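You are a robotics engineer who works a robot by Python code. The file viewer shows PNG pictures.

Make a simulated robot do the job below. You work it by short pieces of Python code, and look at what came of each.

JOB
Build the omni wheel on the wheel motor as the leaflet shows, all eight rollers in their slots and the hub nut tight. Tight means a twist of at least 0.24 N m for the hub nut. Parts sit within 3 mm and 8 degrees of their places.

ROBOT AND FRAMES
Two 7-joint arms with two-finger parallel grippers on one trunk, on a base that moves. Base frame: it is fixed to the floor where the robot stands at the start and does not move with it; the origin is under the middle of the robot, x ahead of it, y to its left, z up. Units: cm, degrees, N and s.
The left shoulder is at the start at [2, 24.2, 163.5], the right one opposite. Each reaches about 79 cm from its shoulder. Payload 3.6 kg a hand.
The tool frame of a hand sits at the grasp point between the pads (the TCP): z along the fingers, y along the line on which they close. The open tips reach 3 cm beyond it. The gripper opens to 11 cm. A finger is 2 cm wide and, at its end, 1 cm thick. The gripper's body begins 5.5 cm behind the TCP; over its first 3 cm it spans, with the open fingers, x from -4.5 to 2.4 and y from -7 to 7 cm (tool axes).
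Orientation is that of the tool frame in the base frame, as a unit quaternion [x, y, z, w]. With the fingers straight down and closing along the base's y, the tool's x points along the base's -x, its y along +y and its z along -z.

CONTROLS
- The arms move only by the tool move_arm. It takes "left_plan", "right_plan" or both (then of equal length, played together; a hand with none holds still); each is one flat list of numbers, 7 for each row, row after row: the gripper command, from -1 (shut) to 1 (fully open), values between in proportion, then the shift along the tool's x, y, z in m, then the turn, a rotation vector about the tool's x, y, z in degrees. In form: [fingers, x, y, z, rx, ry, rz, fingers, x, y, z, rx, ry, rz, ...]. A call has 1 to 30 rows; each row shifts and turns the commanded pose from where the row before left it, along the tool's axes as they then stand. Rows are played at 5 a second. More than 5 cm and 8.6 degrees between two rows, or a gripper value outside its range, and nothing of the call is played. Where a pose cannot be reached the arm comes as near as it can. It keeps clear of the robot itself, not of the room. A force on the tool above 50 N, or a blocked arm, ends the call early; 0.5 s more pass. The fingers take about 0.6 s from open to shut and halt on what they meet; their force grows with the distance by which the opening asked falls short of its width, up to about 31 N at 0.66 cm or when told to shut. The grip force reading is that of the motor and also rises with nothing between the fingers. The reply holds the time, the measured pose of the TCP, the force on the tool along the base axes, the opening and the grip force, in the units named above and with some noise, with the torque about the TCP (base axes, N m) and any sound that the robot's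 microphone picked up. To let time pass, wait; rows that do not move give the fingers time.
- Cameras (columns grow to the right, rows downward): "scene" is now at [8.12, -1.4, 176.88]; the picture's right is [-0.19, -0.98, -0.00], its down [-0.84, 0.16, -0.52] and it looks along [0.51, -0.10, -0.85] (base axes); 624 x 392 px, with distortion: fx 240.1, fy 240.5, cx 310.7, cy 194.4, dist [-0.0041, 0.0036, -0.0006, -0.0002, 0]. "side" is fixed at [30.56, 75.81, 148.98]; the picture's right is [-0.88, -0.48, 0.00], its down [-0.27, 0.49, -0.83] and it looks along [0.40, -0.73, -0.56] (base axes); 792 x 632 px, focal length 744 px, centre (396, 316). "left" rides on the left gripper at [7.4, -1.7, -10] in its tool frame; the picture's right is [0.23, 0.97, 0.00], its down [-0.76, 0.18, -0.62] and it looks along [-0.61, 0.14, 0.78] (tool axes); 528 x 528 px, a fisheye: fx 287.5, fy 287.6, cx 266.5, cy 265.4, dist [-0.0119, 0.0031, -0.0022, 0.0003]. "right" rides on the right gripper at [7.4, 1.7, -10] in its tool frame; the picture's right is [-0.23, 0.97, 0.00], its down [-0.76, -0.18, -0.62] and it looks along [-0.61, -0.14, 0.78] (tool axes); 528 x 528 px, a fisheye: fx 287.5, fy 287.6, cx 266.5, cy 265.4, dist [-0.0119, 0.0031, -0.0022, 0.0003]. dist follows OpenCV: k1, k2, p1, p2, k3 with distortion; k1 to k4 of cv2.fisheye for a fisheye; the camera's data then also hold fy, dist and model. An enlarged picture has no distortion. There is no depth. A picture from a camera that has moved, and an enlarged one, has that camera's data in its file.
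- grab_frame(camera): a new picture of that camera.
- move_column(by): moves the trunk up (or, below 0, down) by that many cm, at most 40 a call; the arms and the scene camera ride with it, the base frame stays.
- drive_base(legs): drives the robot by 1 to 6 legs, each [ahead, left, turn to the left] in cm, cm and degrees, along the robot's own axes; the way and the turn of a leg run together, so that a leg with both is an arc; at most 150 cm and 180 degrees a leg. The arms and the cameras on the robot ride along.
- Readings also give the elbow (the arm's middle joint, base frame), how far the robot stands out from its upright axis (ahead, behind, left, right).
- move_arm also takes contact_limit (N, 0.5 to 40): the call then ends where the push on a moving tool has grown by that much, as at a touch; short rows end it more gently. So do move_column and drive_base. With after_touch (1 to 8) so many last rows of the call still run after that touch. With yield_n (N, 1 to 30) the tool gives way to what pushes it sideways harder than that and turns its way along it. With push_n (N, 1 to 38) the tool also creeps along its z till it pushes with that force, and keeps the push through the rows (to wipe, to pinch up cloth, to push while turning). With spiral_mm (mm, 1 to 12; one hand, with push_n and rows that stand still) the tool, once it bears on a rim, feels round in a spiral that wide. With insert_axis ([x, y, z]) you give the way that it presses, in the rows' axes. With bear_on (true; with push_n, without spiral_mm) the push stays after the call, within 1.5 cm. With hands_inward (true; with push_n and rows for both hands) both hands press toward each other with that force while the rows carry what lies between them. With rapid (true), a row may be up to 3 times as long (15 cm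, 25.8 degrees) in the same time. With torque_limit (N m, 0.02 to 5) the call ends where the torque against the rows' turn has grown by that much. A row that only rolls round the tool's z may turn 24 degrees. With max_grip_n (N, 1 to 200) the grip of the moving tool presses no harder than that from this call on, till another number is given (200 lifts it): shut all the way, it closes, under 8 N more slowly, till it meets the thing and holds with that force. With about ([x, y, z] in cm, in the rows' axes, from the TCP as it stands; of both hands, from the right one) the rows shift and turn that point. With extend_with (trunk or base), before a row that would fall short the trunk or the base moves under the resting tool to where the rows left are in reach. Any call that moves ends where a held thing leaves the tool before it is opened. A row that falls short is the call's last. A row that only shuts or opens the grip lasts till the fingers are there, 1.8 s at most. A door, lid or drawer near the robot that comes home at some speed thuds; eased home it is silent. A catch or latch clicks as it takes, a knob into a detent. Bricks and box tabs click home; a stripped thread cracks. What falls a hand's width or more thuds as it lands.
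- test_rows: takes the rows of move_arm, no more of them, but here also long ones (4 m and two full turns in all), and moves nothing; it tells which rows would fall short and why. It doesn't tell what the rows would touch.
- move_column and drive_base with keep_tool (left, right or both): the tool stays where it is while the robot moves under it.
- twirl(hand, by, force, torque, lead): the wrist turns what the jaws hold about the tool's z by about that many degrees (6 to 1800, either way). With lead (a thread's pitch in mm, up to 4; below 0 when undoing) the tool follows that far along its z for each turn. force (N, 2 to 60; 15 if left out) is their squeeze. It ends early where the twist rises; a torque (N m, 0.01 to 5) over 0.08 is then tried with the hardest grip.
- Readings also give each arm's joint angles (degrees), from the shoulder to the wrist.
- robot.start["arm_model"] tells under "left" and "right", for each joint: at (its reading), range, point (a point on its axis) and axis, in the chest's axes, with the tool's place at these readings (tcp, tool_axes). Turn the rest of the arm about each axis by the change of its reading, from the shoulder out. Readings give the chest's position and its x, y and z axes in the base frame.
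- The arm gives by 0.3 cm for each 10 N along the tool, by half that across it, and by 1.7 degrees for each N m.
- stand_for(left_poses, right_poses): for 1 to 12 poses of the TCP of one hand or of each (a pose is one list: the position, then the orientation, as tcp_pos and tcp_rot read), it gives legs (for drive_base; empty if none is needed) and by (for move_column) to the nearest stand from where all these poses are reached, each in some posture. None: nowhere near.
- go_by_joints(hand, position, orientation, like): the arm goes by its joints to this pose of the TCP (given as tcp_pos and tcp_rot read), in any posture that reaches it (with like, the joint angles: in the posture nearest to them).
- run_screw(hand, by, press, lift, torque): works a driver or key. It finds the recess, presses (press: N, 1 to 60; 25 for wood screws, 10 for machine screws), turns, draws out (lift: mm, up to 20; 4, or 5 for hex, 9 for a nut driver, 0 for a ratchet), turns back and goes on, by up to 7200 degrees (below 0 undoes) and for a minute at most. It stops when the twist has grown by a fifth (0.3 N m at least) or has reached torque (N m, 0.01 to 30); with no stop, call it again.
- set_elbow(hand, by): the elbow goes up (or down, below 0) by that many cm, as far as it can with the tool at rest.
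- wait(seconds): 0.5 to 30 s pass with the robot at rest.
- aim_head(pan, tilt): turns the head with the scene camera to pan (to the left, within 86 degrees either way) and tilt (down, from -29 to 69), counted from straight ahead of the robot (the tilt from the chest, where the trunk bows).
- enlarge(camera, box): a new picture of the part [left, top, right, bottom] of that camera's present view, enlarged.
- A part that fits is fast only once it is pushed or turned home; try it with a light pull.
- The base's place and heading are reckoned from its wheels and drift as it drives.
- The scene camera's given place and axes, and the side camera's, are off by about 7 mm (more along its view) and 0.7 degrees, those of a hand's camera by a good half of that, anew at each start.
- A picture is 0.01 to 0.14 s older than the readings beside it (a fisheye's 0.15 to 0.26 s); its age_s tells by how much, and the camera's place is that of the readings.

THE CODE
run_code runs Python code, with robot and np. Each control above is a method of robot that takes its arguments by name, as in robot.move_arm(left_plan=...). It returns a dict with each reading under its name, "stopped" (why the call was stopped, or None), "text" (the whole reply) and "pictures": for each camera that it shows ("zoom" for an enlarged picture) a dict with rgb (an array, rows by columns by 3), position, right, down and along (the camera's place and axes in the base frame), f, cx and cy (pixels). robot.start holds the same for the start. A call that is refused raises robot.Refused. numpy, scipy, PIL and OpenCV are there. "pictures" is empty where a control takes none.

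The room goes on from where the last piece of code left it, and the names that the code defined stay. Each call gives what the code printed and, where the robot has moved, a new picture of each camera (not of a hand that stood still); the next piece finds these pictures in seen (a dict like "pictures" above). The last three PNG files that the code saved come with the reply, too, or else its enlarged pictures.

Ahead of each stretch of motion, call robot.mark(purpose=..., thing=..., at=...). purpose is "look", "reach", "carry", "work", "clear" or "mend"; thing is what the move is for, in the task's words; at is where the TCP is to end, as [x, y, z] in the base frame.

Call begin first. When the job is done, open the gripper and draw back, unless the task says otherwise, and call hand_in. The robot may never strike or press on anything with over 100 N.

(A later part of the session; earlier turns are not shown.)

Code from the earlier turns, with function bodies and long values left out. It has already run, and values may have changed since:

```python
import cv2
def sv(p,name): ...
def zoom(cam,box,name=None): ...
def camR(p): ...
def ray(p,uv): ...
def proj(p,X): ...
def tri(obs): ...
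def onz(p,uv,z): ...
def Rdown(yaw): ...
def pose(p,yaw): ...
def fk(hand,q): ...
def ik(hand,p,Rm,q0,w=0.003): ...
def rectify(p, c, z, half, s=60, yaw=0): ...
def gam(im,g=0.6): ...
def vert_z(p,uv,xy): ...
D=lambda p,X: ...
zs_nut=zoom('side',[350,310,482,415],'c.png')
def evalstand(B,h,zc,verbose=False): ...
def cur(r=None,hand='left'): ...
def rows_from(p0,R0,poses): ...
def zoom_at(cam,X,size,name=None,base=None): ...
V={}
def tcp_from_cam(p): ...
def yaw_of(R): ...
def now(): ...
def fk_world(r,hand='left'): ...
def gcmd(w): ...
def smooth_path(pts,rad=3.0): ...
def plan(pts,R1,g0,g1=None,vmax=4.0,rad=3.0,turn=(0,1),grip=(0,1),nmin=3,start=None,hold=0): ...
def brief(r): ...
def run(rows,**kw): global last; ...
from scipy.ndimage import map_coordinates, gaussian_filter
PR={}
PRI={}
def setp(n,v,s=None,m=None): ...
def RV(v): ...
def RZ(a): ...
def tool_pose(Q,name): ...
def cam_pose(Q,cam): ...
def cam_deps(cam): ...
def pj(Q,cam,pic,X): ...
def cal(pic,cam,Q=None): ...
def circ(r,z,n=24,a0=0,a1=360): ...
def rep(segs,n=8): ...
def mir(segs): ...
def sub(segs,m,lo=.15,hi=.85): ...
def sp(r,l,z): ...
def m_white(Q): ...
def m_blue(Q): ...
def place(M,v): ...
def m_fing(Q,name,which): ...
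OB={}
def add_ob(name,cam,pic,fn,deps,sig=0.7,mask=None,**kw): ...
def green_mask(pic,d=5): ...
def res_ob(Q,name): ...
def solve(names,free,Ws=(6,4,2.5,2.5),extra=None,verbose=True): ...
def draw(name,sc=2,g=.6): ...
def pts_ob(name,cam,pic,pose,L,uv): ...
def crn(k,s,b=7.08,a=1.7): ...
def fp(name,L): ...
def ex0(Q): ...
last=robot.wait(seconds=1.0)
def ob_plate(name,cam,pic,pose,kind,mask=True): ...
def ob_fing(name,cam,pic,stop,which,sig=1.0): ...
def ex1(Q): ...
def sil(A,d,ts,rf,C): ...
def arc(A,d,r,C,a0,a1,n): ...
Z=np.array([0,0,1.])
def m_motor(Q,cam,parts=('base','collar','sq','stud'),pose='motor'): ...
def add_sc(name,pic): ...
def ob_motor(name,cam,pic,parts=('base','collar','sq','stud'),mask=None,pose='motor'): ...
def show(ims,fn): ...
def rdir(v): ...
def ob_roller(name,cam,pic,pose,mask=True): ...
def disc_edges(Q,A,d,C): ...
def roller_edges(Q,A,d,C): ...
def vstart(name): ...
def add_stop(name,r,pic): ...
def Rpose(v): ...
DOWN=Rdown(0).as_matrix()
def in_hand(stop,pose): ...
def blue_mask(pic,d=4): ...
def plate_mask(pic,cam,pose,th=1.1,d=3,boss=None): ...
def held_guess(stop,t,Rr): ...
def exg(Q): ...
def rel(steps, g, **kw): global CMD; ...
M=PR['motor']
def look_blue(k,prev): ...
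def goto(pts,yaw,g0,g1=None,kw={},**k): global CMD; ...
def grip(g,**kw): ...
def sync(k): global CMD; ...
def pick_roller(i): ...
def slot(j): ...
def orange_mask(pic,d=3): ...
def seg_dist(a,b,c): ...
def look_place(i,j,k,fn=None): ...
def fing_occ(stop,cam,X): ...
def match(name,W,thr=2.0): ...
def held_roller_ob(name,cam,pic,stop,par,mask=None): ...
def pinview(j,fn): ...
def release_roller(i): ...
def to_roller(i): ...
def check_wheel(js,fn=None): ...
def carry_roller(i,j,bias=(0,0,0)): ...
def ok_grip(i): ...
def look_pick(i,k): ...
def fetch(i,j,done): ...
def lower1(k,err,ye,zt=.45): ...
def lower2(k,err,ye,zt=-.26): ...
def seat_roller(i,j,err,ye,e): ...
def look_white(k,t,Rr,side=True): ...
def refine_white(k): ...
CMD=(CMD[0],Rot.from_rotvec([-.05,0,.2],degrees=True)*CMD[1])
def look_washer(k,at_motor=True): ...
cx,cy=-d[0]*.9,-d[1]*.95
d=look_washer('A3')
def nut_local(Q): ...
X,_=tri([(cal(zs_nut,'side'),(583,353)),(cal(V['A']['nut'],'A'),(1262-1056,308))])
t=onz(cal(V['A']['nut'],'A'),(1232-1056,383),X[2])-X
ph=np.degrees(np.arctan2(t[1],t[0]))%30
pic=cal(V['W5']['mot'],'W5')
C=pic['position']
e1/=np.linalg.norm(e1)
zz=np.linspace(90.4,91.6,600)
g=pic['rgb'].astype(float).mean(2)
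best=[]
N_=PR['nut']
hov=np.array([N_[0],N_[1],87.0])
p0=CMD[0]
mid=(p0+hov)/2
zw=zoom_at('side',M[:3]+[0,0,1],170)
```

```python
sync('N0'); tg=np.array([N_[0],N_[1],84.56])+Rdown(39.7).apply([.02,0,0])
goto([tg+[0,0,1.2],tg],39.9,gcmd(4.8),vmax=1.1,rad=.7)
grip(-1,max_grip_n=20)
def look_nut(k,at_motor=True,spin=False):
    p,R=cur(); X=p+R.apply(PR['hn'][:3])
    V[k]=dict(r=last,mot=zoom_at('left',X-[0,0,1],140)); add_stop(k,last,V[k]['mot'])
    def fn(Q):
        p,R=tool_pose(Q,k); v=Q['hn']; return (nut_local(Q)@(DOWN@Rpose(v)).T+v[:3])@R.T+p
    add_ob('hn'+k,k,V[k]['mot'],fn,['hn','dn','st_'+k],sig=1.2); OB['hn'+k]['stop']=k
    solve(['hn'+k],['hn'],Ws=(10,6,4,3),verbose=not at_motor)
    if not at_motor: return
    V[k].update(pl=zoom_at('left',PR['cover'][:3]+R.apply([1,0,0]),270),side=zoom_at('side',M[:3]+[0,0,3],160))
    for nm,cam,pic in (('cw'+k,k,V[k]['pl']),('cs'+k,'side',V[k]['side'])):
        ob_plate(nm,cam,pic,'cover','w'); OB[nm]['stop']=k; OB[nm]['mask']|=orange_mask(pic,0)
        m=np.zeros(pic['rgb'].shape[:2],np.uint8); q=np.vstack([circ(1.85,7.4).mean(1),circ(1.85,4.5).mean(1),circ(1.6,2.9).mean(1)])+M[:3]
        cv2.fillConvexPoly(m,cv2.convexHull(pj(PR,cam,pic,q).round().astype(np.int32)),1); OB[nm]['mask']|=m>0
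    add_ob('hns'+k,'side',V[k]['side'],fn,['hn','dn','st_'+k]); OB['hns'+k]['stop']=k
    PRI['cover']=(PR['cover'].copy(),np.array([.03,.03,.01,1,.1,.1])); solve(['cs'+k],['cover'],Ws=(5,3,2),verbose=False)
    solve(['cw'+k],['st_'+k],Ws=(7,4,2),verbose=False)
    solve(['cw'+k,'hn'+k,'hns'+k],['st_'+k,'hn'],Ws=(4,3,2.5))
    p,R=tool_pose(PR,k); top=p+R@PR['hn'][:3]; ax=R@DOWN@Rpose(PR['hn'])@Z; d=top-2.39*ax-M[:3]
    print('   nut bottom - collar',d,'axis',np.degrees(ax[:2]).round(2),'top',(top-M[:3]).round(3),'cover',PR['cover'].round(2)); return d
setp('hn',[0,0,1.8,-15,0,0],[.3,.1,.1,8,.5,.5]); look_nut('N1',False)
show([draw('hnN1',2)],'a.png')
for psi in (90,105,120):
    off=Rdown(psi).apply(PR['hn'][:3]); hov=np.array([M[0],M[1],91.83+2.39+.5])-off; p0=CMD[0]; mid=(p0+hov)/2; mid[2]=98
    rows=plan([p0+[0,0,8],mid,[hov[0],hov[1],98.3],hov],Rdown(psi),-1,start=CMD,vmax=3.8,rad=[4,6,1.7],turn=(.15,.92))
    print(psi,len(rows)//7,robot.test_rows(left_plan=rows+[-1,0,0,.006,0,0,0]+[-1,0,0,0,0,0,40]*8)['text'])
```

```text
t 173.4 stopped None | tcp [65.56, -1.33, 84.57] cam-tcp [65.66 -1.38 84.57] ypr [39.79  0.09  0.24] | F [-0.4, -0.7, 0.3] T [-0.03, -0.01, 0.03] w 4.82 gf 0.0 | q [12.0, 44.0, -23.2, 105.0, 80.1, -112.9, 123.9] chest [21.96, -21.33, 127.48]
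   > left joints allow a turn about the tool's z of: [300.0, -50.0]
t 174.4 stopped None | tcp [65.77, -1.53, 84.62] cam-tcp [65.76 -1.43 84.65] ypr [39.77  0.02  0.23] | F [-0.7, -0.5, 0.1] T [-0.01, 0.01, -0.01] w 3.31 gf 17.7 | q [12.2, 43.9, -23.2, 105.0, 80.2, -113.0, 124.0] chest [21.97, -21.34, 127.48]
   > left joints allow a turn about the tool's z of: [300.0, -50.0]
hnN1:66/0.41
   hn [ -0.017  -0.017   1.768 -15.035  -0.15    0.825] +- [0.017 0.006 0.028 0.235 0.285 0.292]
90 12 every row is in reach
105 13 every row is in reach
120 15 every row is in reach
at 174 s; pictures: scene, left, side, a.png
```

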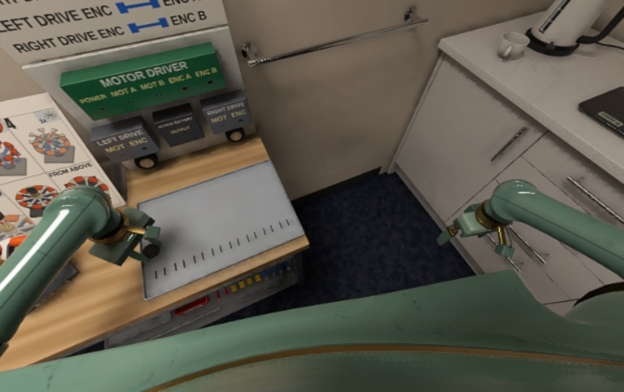

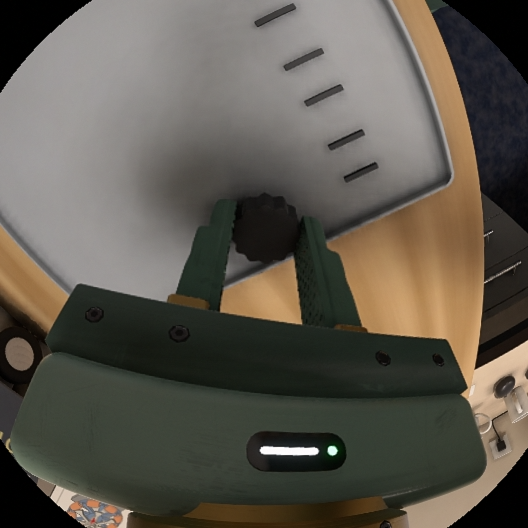

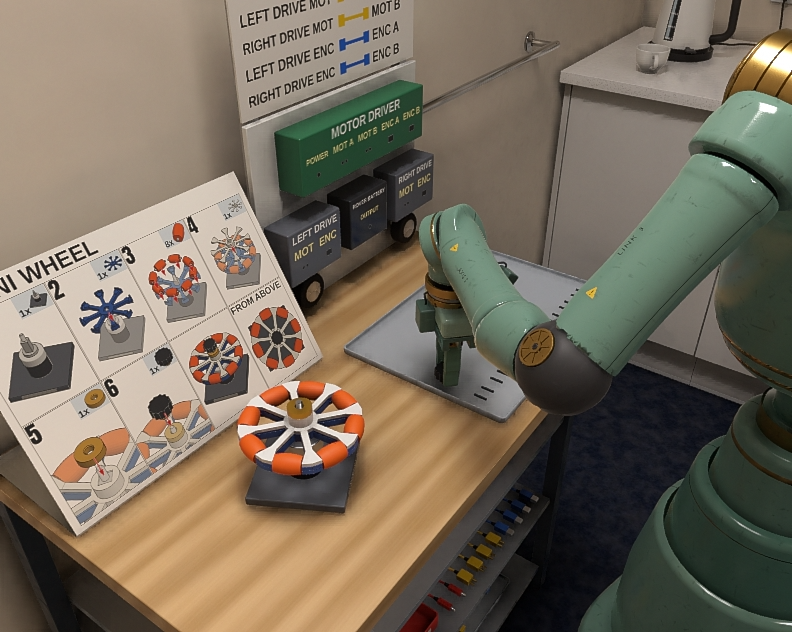

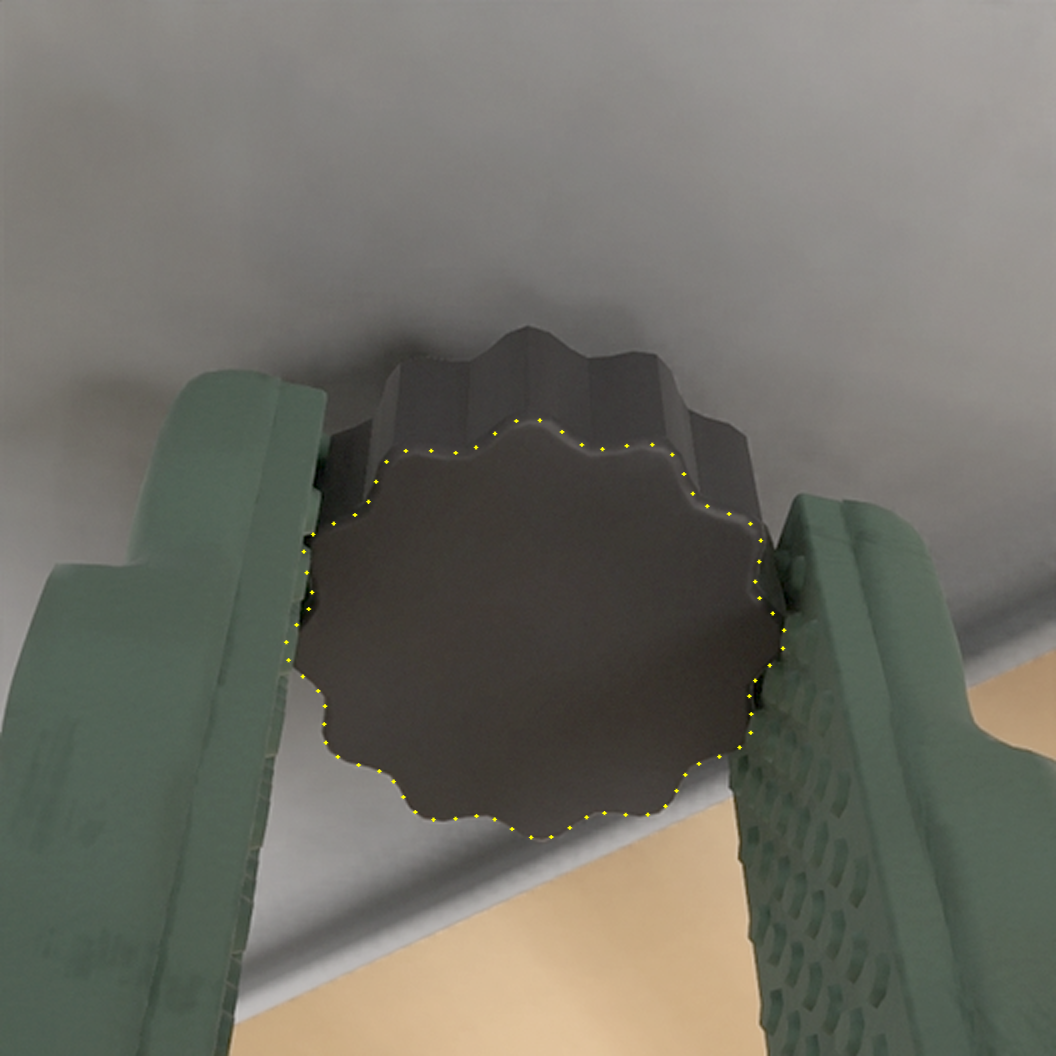

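```python
PR['hn'][4:]=0; PRI['hn']=(np.array([0,-.015,1.8,-15,0,0]),np.array([.2,.03,.06,3,.1,.1])); solve(['hnN1'],['hn'],Ws=(4,3))
psi=110; off=Rdown(psi).apply(PR['hn'][:3]); hov=np.array([M[0],M[1]-.08,91.83+2.39+.55])-off; p0=CMD[0]; mid=(p0+hov)/2; mid[2]=98
robot.mark(purpose='carry',thing='hub nut',at=(hov-[0,0,.65]).round(2).tolist())
goto([p0+[0,0,8],mid,[hov[0],hov[1],98.3],hov],psi,-1,vmax=3.8,rad=[4,6,1.7],turn=(.15,.92),hold=2)
d=look_nut('N2')
show([draw('hnN2',1),draw('cwN2',1),draw('hnsN2',1)],'a.png')
```

```text
hnN1:66/0.52
   hn [ -0.053  -0.007   1.828 -15.015  -0.011   0.058] +- [0.012 0.005 0.02  0.221 0.096 0.096]
t 177.7 stopped None | tcp [73.18, 23.11, 96.54] cam-tcp [73.11 23.16 96.75] ypr [109.7    0.16   0.41] | F [-0.7, -0.2, 0.4] T [0.0, -0.01, -0.03] w 3.31 gf 17.4 | q [3.4, 70.9, 2.1, 84.9, 105.3, -108.5, 159.0] chest [21.97, -21.33, 127.48]
   > left joints allow a turn about the tool's z of: [340.0, -10.0]
cwN2:139/0.23 hnN2:66/0.30 hnsN2:25/1.09
   st_N2 [ 0.199 -0.016  0.065  0.023 -0.202 -0.081] +- [0.011 0.012 0.011 0.092 0.08  0.045]
   hn [  0.056  -0.031   1.707 -15.088   0.017  -0.076] +- [0.007 0.004 0.01  0.199 0.094 0.09 ]
   nut bottom - collar [ 0.092 -0.143  5.218] axis [-0.04 -0.53] top [ 0.09  -0.166  7.608] cover [73.31 23.24 89.01 22.99  0.02 -0.04]
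at 178 s; pictures: scene, left, side, a.png
```

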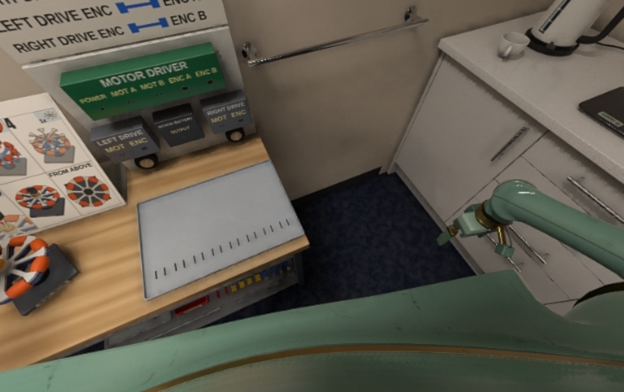

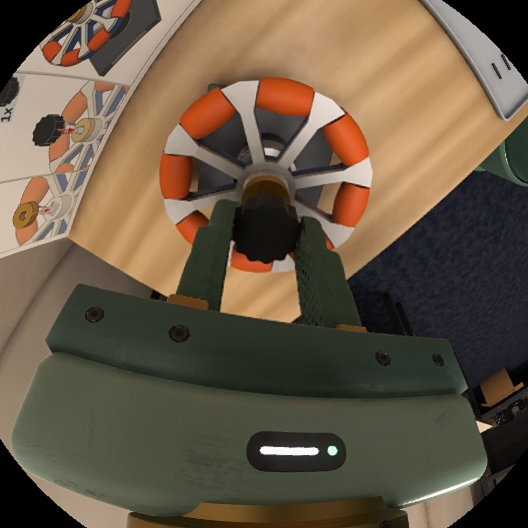

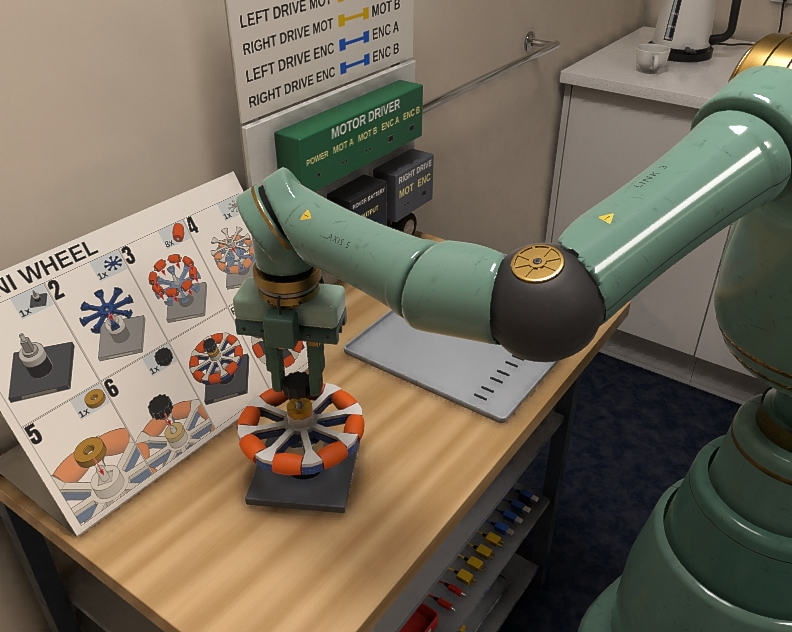

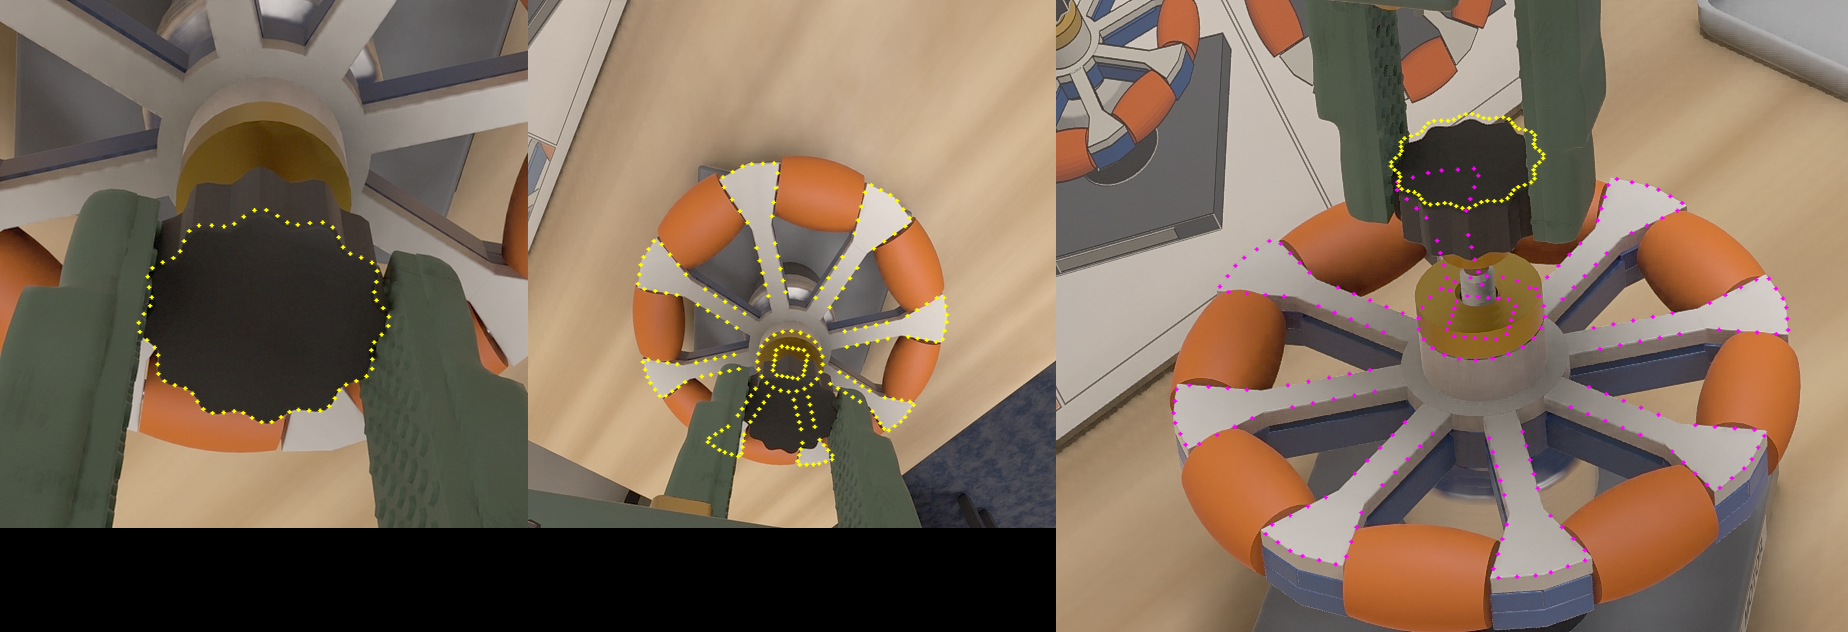

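```python
dn0=PR['dn'].copy(); PR['hn'][:3]=[-.02,-.015,1.8]; PRI['hn']=(np.array([0,-.015,1.8,-15,0,0]),np.array([.2,.05,.2,3,.1,.1]))
solve(['cwN2','hnN2','hnsN2'],['st_N2','hn','dn'],Ws=(5,4,3,2.5))
def nut_err(k):
    p,R=tool_pose(PR,k); top=p+R@PR['hn'][:3]; ax=R@DOWN@Rpose(PR['hn'])@Z; d=top-2.39*ax-M[:3]
    print('   nut bottom - collar',d,'axis',np.degrees(ax[:2]).round(2),'tool axis at nut bottom',p+R@[0,0,4.2]-M[:3]); return d
d=nut_err('N2')
zz=zoom_at('side',M[:3]+[0,0,5.5],70)
im=cv2.resize(gam(zz['rgb'],.5),None,fx=1.5,fy=1.5,interpolation=cv2.INTER_CUBIC)
for X in np.vstack([OB['hnsN2']['fn'](PR).mean(1),circ(.9,0).mean(1)+d+M[:3],circ(.3,4.43,12).mean(1)+M[:3]]):
    u=pj(PR,'side',zz,X); cv2.circle(im,tuple(np.round((u+.5)*1.5-.5).astype(int).tolist()),2,(255,255,0),-1)
show([im,draw('hnN2',1)],'a.png')
```

```text
cwN2:140/0.24 hnN2:66/0.37 hnsN2:57/0.58
   st_N2 [ 0.198 -0.04   0.059  0.209 -0.187 -0.093] +- [0.009 0.013 0.012 0.09  0.071 0.045]
   hn [ -0.018  -0.01    1.824 -15.091   0.064  -0.174] +- [0.008 0.004 0.012 0.183 0.09  0.083]
   dn [1.691 0.083 1.35  0.9   2.4  ] +- [0.003 0.003 0.1   0.1   0.1  ]
   nut bottom - collar [ 0.042 -0.088  5.096] axis [ 0.05 -0.8 ] tool axis at nut bottom [ 0.044 -0.114  5.11 ]
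at 178 s; pictures: a.png
```

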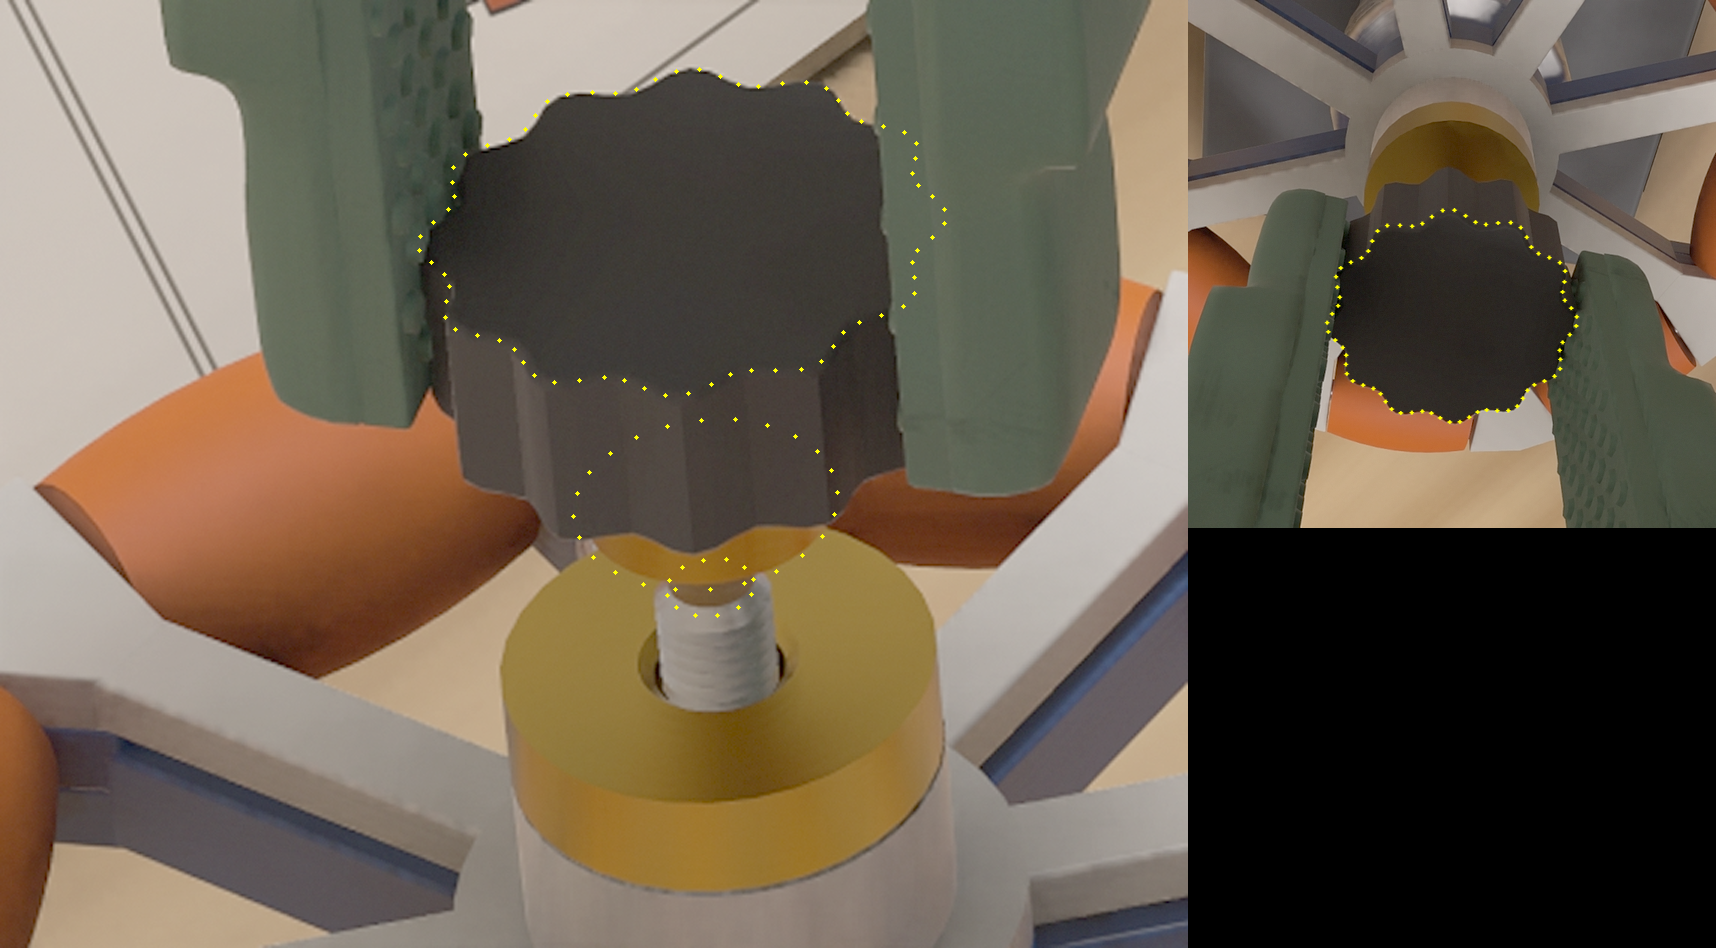

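```python
sync('N2'); PRI['hn']=(PR['hn'].copy()*[1,1,1,1,0,0],np.array([.03,.02,.03,3,.1,.1]))
cx,cy=-.035,.105
r=rel([(cx*.7,cy*.7,-.12,-.25,0,0),(cx*.3,cy*.3,-.14,-.1,0,0),(0,0,-.14,0),(0,0,-.12,0),(0,0,-.1,0),(0,0,-.1,0),(0,0,-.08,0),(0,0,-.08,0),(0,0,0,0),(0,0,0,0)],-1,contact_limit=3.5)
d=look_nut('N3')
show([draw('hnN3',1),draw('cwN3',1),draw('hnsN3',1)],'a.png')
```

```text
t 179.9 stopped None | tcp [73.19, 23.18, 95.76] cam-tcp [73.29 23.16 95.83] ypr [109.77   0.19  -0.11] | F [-1.8, -0.4, -1.2] T [0.03, 0.07, -0.01] w 3.31 gf 17.8 | q [3.7, 69.8, 1.7, 83.7, 104.3, -107.7, 157.6] chest [21.95, -21.31, 127.48]
   > left joints allow a turn about the tool's z of: [330.0, -10.0]
cwN3:133/0.25 hnN3:64/0.51 hnsN3:55/0.57
   st_N3 [ 0.08   0.06   0.066  0.12  -0.141 -0.15 ] +- [0.008 0.009 0.01  0.08  0.07  0.045]
   hn [ -0.042  -0.005   1.858 -15.067   0.074  -0.209] +- [0.006 0.004 0.009 0.186 0.09  0.084]
   nut bottom - collar [-0.009  0.021  4.219] axis [ 0.25 -0.21] top [0.002 0.012 6.609] cover [73.31 23.24 89.01 22.98  0.02 -0.03]
at 180 s; pictures: scene, left, side, a.png
```

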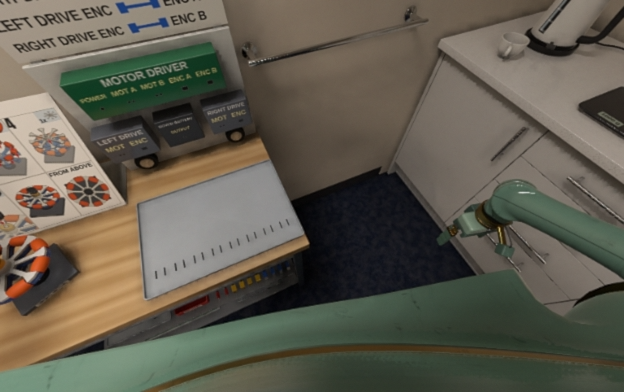

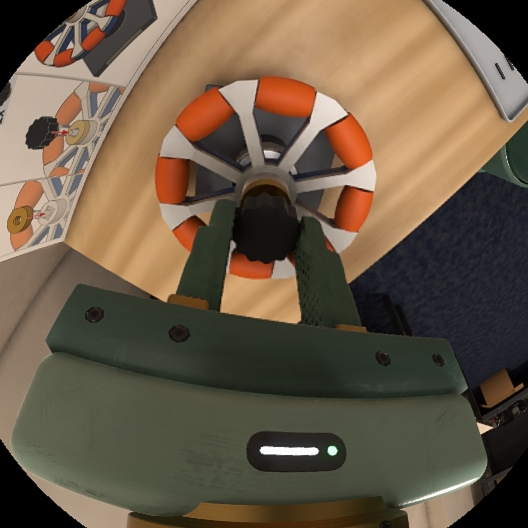

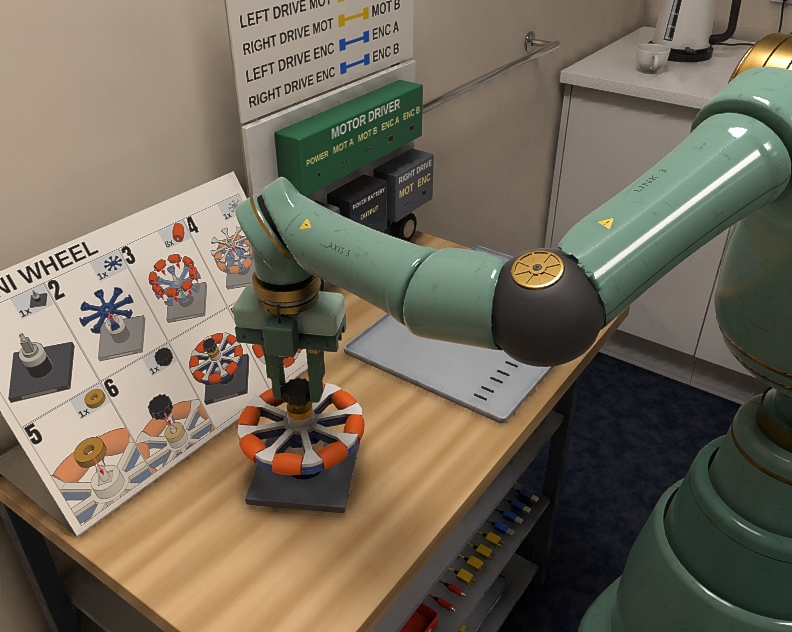

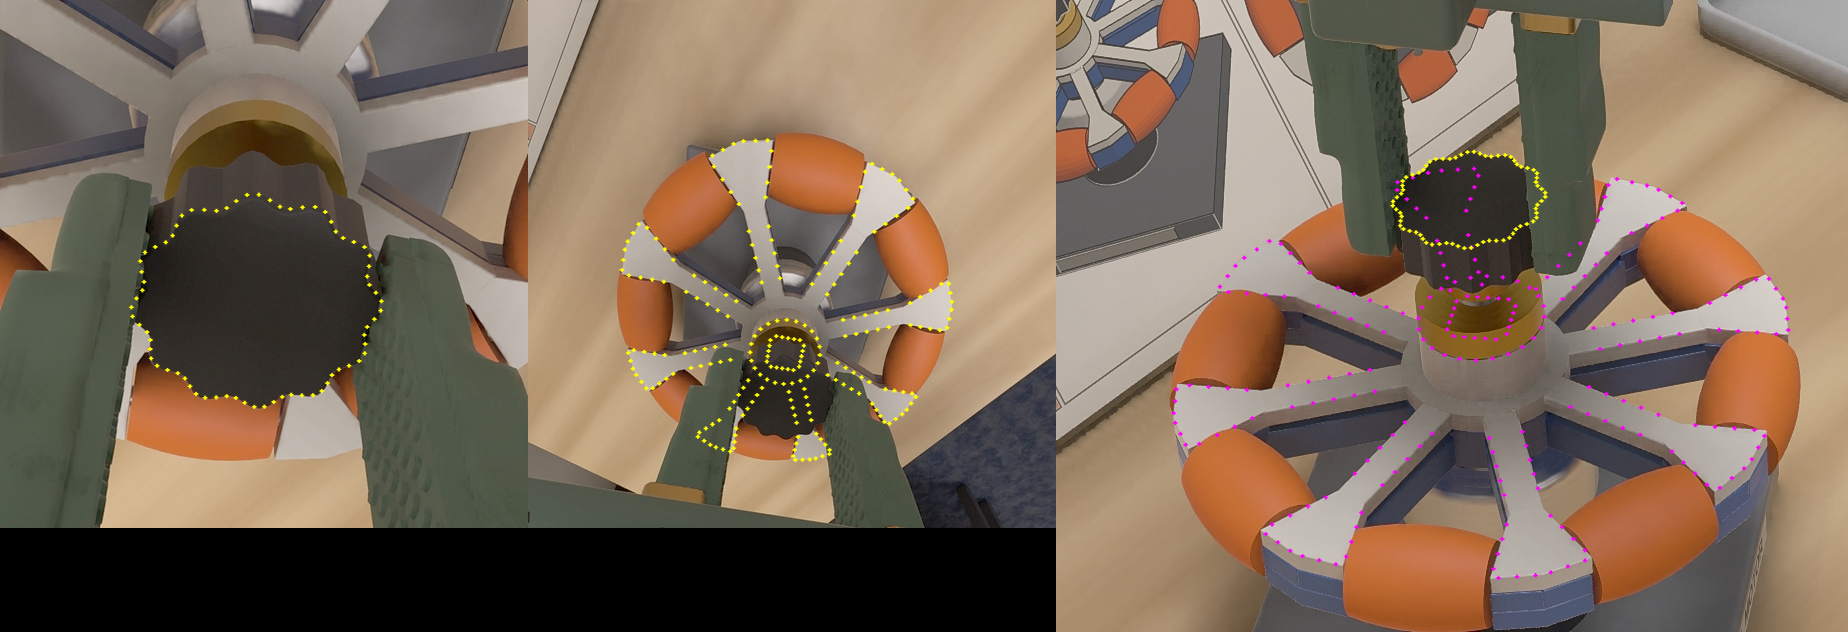

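```python
sync('N3')
robot.mark(purpose='work',thing='hub nut',at=(CMD[0]-[0,0,.45]).round(2).tolist())
steps=[6,14]+[20]*14+[10]
rows=sum([[-1,0,0,0,0,0,float(s)] for s in steps],[])
print(robot.test_rows(left_plan=rows)['text'])
r=run(rows,push_n=3,torque_limit=0.15)
d=look_nut('N4')
show([draw('hnN4',1),draw('cwN4',1),draw('hnsN4',1)],'a.png')
```

```text
every row is in reach
t 183.8 stopped None | tcp [73.24, 23.19, 95.51] cam-tcp [73.14 23.27 95.62] ypr [159.5   -0.04  -0.07] | F [-0.2, 0.4, 3.3] T [0.0, 0.06, 0.03] w 3.31 gf 17.6 | q [6.5, 58.4, 12.6, 83.7, 99.4, -123.1, -149.7] chest [21.93, -21.35, 127.49]
   > left joints allow a turn about the tool's z of: [20.0, -330.0]
cwN4:133/0.23 hnN4:60/0.32 hnsN4:43/0.44
   st_N4 [ 0.106  0.005  0.109  0.152 -0.071  0.48 ] +- [0.01  0.009 0.01  0.073 0.081 0.045]
   hn [ -0.006  -0.018   1.806 -14.907  -0.044  -0.106] +- [0.006 0.004 0.009 0.19  0.091 0.086]
   nut bottom - collar [-0.003  0.     4.085] axis [-0.05 -0.13] top [-0.006 -0.005  6.475] cover [73.31 23.24 89.01 22.98  0.02 -0.01]
at 184 s; pictures: scene, left, side, a.png
```

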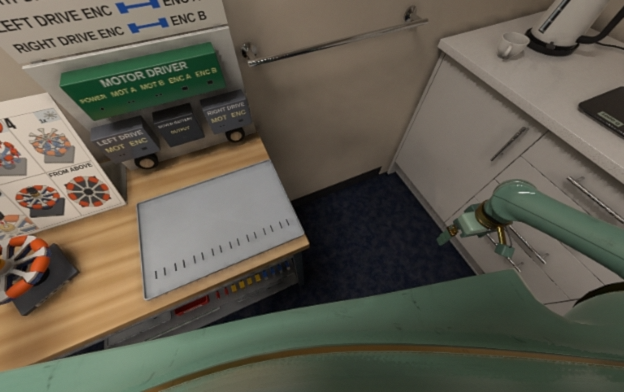

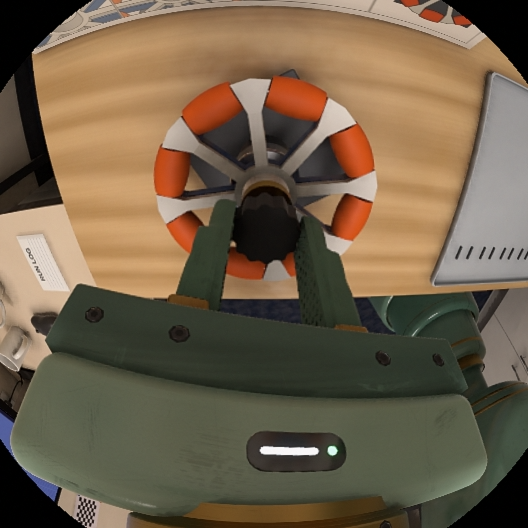

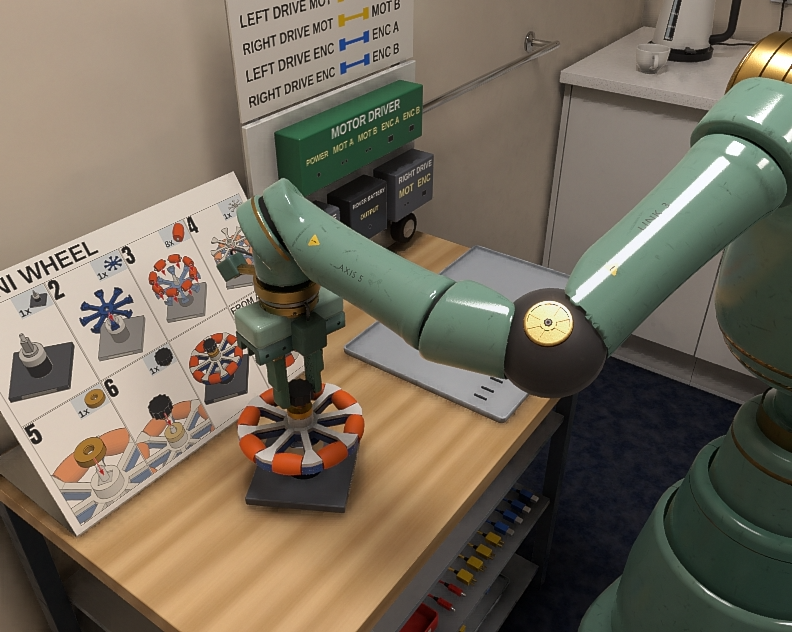

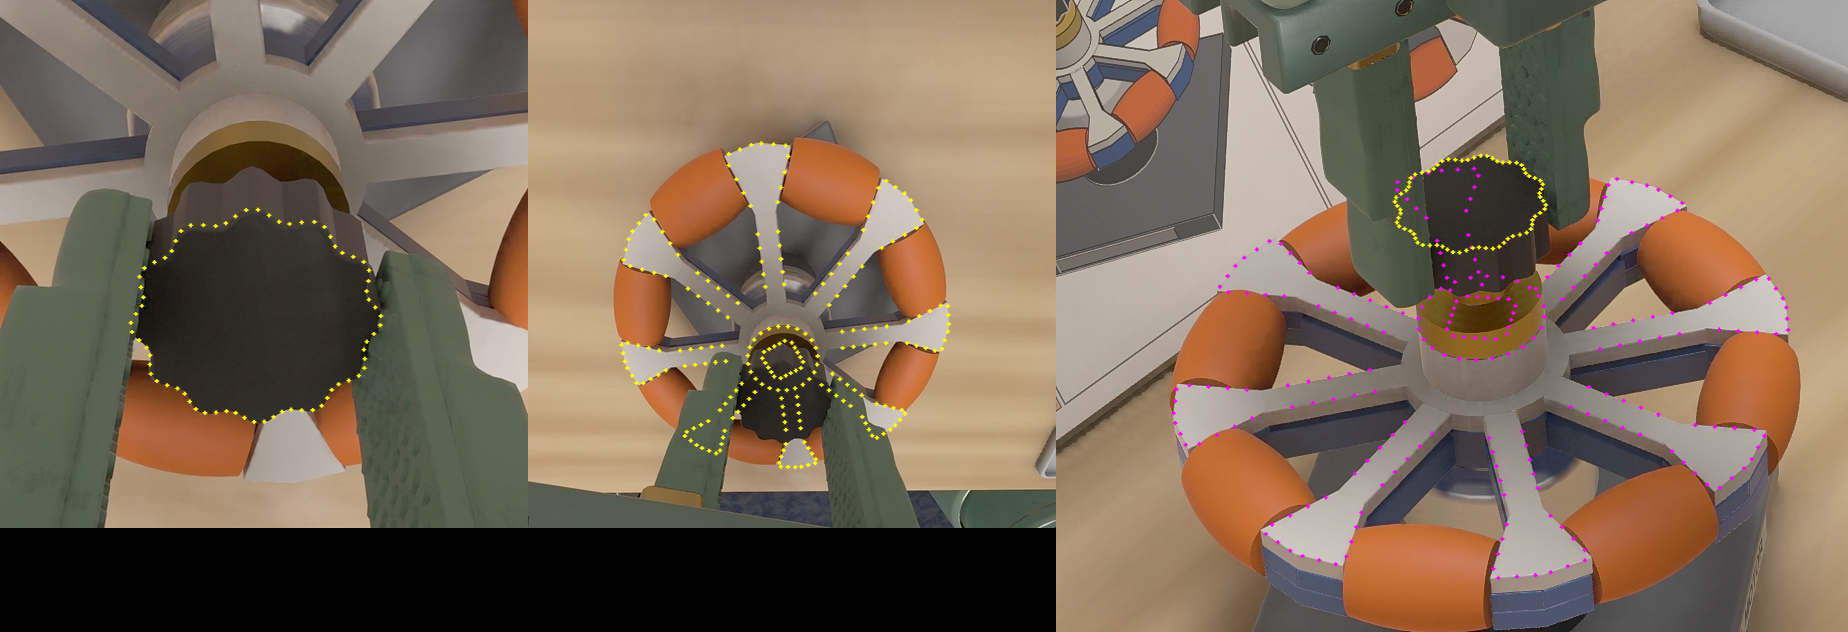

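```python
def roll_rows(g,total,v=20.):
    s=np.sign(total); T=abs(total); st=[v*.35,v*.7]; end=[v*.7,v*.35]; n=int(np.ceil((T-sum(st)-sum(end))/v)); a=np.array(st+[v]*max(n,0)+end); a*=T/a.sum()
    return sum([[g,0,0,0,0,0,float(s*x)] for x in a],[])
def regrip(back=300,force=12):
    g=gcmd(4.5)
    run([g,0,0,0,0,0,0]+[g,0,0,-.0007,0,0,-2]+roll_rows(g,-(back-2),23))
    grip(-1,max_grip_n=force)
def nut_look(k):
    PRI['hn']=(PR['hn'].copy()*[1,1,1,1,0,0],np.array([.15,.04,.15,5,.1,.1])); d=look_nut(k)
    show([draw('hn'+k,1),draw('hns'+k,1)],'a.png'); return d
regrip()
r=run(roll_rows(-1,300),push_n=2.5,torque_limit=0.12)
d=nut_look('N5')
```

```text
t 187.9 stopped None | tcp [73.26, 23.18, 95.54] cam-tcp [73.33 23.2  95.62] ypr [100.29   0.07  -0.42] | F [-0.6, 0.3, 0.4] T [0.02, 0.03, 0.0] w 4.52 gf 0.2 | q [5.7, 78.3, -10.7, 83.6, 108.3, -95.0, 144.8] chest [21.96, -21.32, 127.53]
   > left joints allow a turn about the tool's z of: [320.0, -30.0]
t 189.5 stopped None | tcp [73.25, 23.18, 95.47] cam-tcp [73.17 23.29 95.53] ypr [99.82  0.1  -0.47] | F [-1.3, -0.3, 0.8] T [0.03, 0.0, -0.02] w 3.33 gf 10.4 | q [5.9, 78.1, -10.8, 83.5, 108.2, -95.2, 144.3] chest [21.96, -21.31, 127.52]
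   > left joints allow a turn about the tool's z of: [320.0, -30.0]
t 193.3 stopped None | tcp [73.22, 23.17, 95.4] cam-tcp [73.26 23.25 95.43] ypr [159.71   0.2   -0.12] | F [-0.8, 0.5, 2.8] T [-0.06, 0.01, 0.06] w 3.33 gf 10.7 | q [4.6, 65.0, 6.0, 83.4, 101.9, -113.3, -151.5] chest [21.92, -21.34, 127.53]
   > left joints allow a turn about the tool's z of: [20.0, -330.0]
cwN5:132/0.23 hnN5:65/0.34 hnsN5:46/0.67
   st_N5 [ 0.096  0.01   0.102  0.276 -0.054  1.372] +- [0.01  0.009 0.01  0.074 0.081 0.046]
   hn [ -0.028  -0.017   1.746 -14.908  -0.087  -0.157] +- [0.006 0.004 0.01  0.186 0.091 0.086]
   nut bottom - collar [-0.003  0.002  3.99 ] axis [ 0.24 -0.3 ] top [ 0.006 -0.01   6.38 ] cover [73.31 23.24 89.01 22.98  0.01 -0.04]
at 193 s; pictures: scene, side, a.png
```

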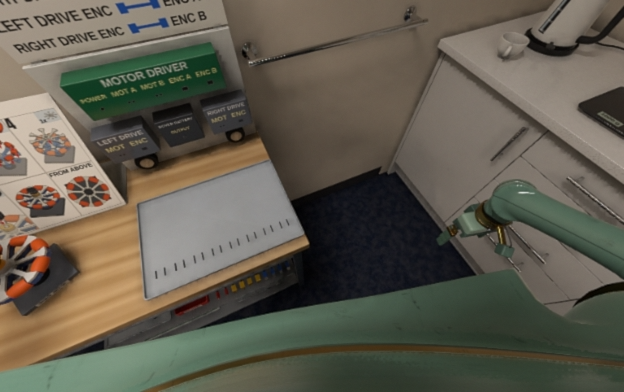

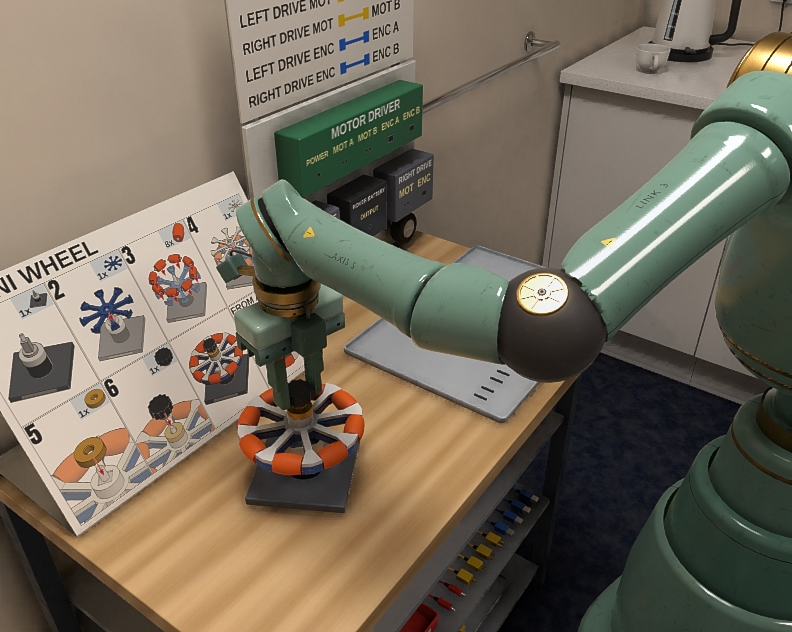

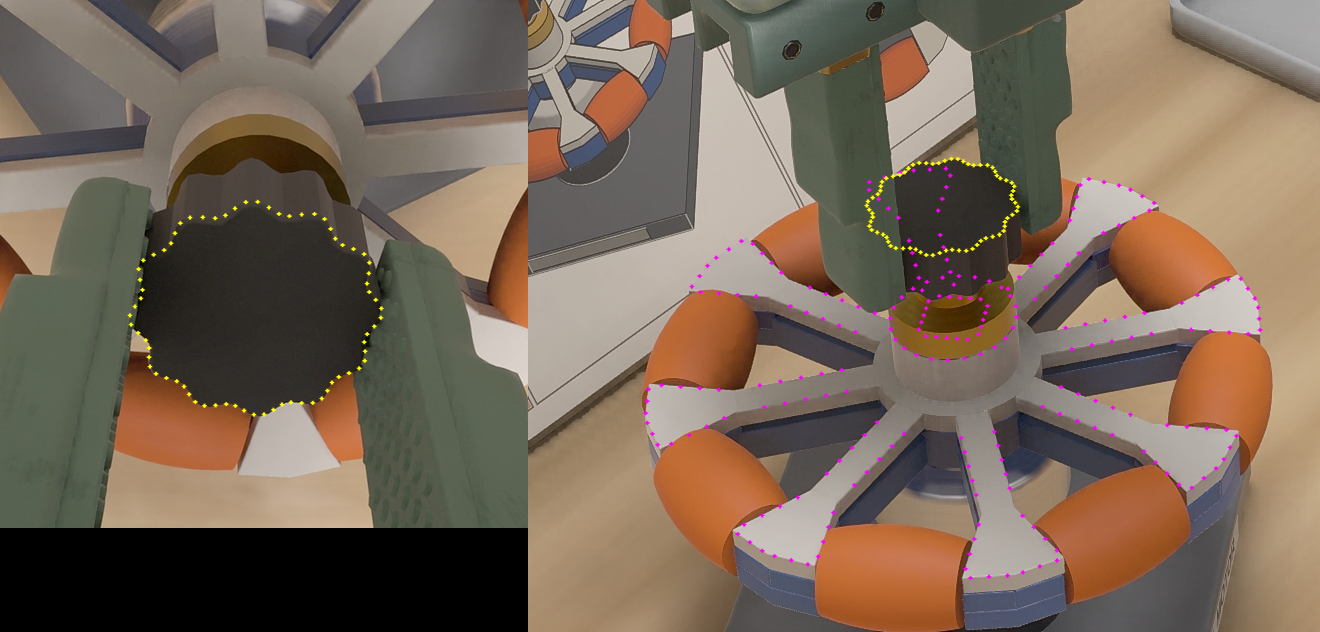

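```python
regrip()
r=run(roll_rows(-1,300),push_n=2.5,torque_limit=0.12)
d=nut_look('N6')
show([gam(zoom_at('side',M[:3]+[0,0,4.5],70)['rgb'],.5)],'b.png')
```

```text
t 197.4 stopped None | tcp [73.43, 23.33, 95.39] cam-tcp [73.27 23.24 95.39] ypr [99.99  0.13 -0.4 ] | F [-0.2, 0.2, -0.4] T [-0.01, 0.0, 0.01] w 4.5 gf 0.1 | q [10.9, 81.1, -19.9, 83.3, 109.5, -90.1, 142.9] chest [22.01, -21.44, 127.52]
   > left joints allow a turn about the tool's z of: [320.0, -30.0]
t 198.4 stopped None | tcp [73.39, 23.34, 95.39] cam-tcp [73.23 23.25 95.39] ypr [99.98  0.18 -0.35] | F [-0.9, 0.0, -0.4] T [0.02, -0.01, 0.01] w 3.34 gf 10.2 | q [10.8, 81.2, -19.9, 83.4, 109.5, -90.1, 143.0] chest [22.02, -21.43, 127.51]
   > left joints allow a turn about the tool's z of: [320.0, -30.0]
t 202.2 stopped None | tcp [73.31, 23.13, 95.28] cam-tcp [73.15 23.3  95.36] ypr [159.95   0.15  -0.1 ] | F [-0.7, -0.3, 0.3] T [0.0, 0.02, 0.04] w 3.32 gf 10.4 | q [3.6, 70.6, -0.2, 83.3, 104.0, -104.9, -153.3] chest [22.0, -21.43, 127.52]
   > left joints allow a turn about the tool's z of: [20.0, -330.0]
cwN6:128/0.22 hnN6:63/0.28 hnsN6:45/0.74
   st_N6 [ 0.061  0.033 -0.003  0.176 -0.05   2.719] +- [0.01  0.009 0.01  0.074 0.083 0.047]
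   hn [  0.02   -0.021   1.64  -14.937  -0.011  -0.078] +- [0.006 0.004 0.01  0.192 0.091 0.088]
   nut bottom - collar [-0.003  0.01   3.891] axis [ 0.22 -0.11] top [0.006 0.005 6.281] cover [73.31 23.24 89.01 22.98  0.01 -0.06]
at 202 s; pictures: scene, side, a.png, b.png
```

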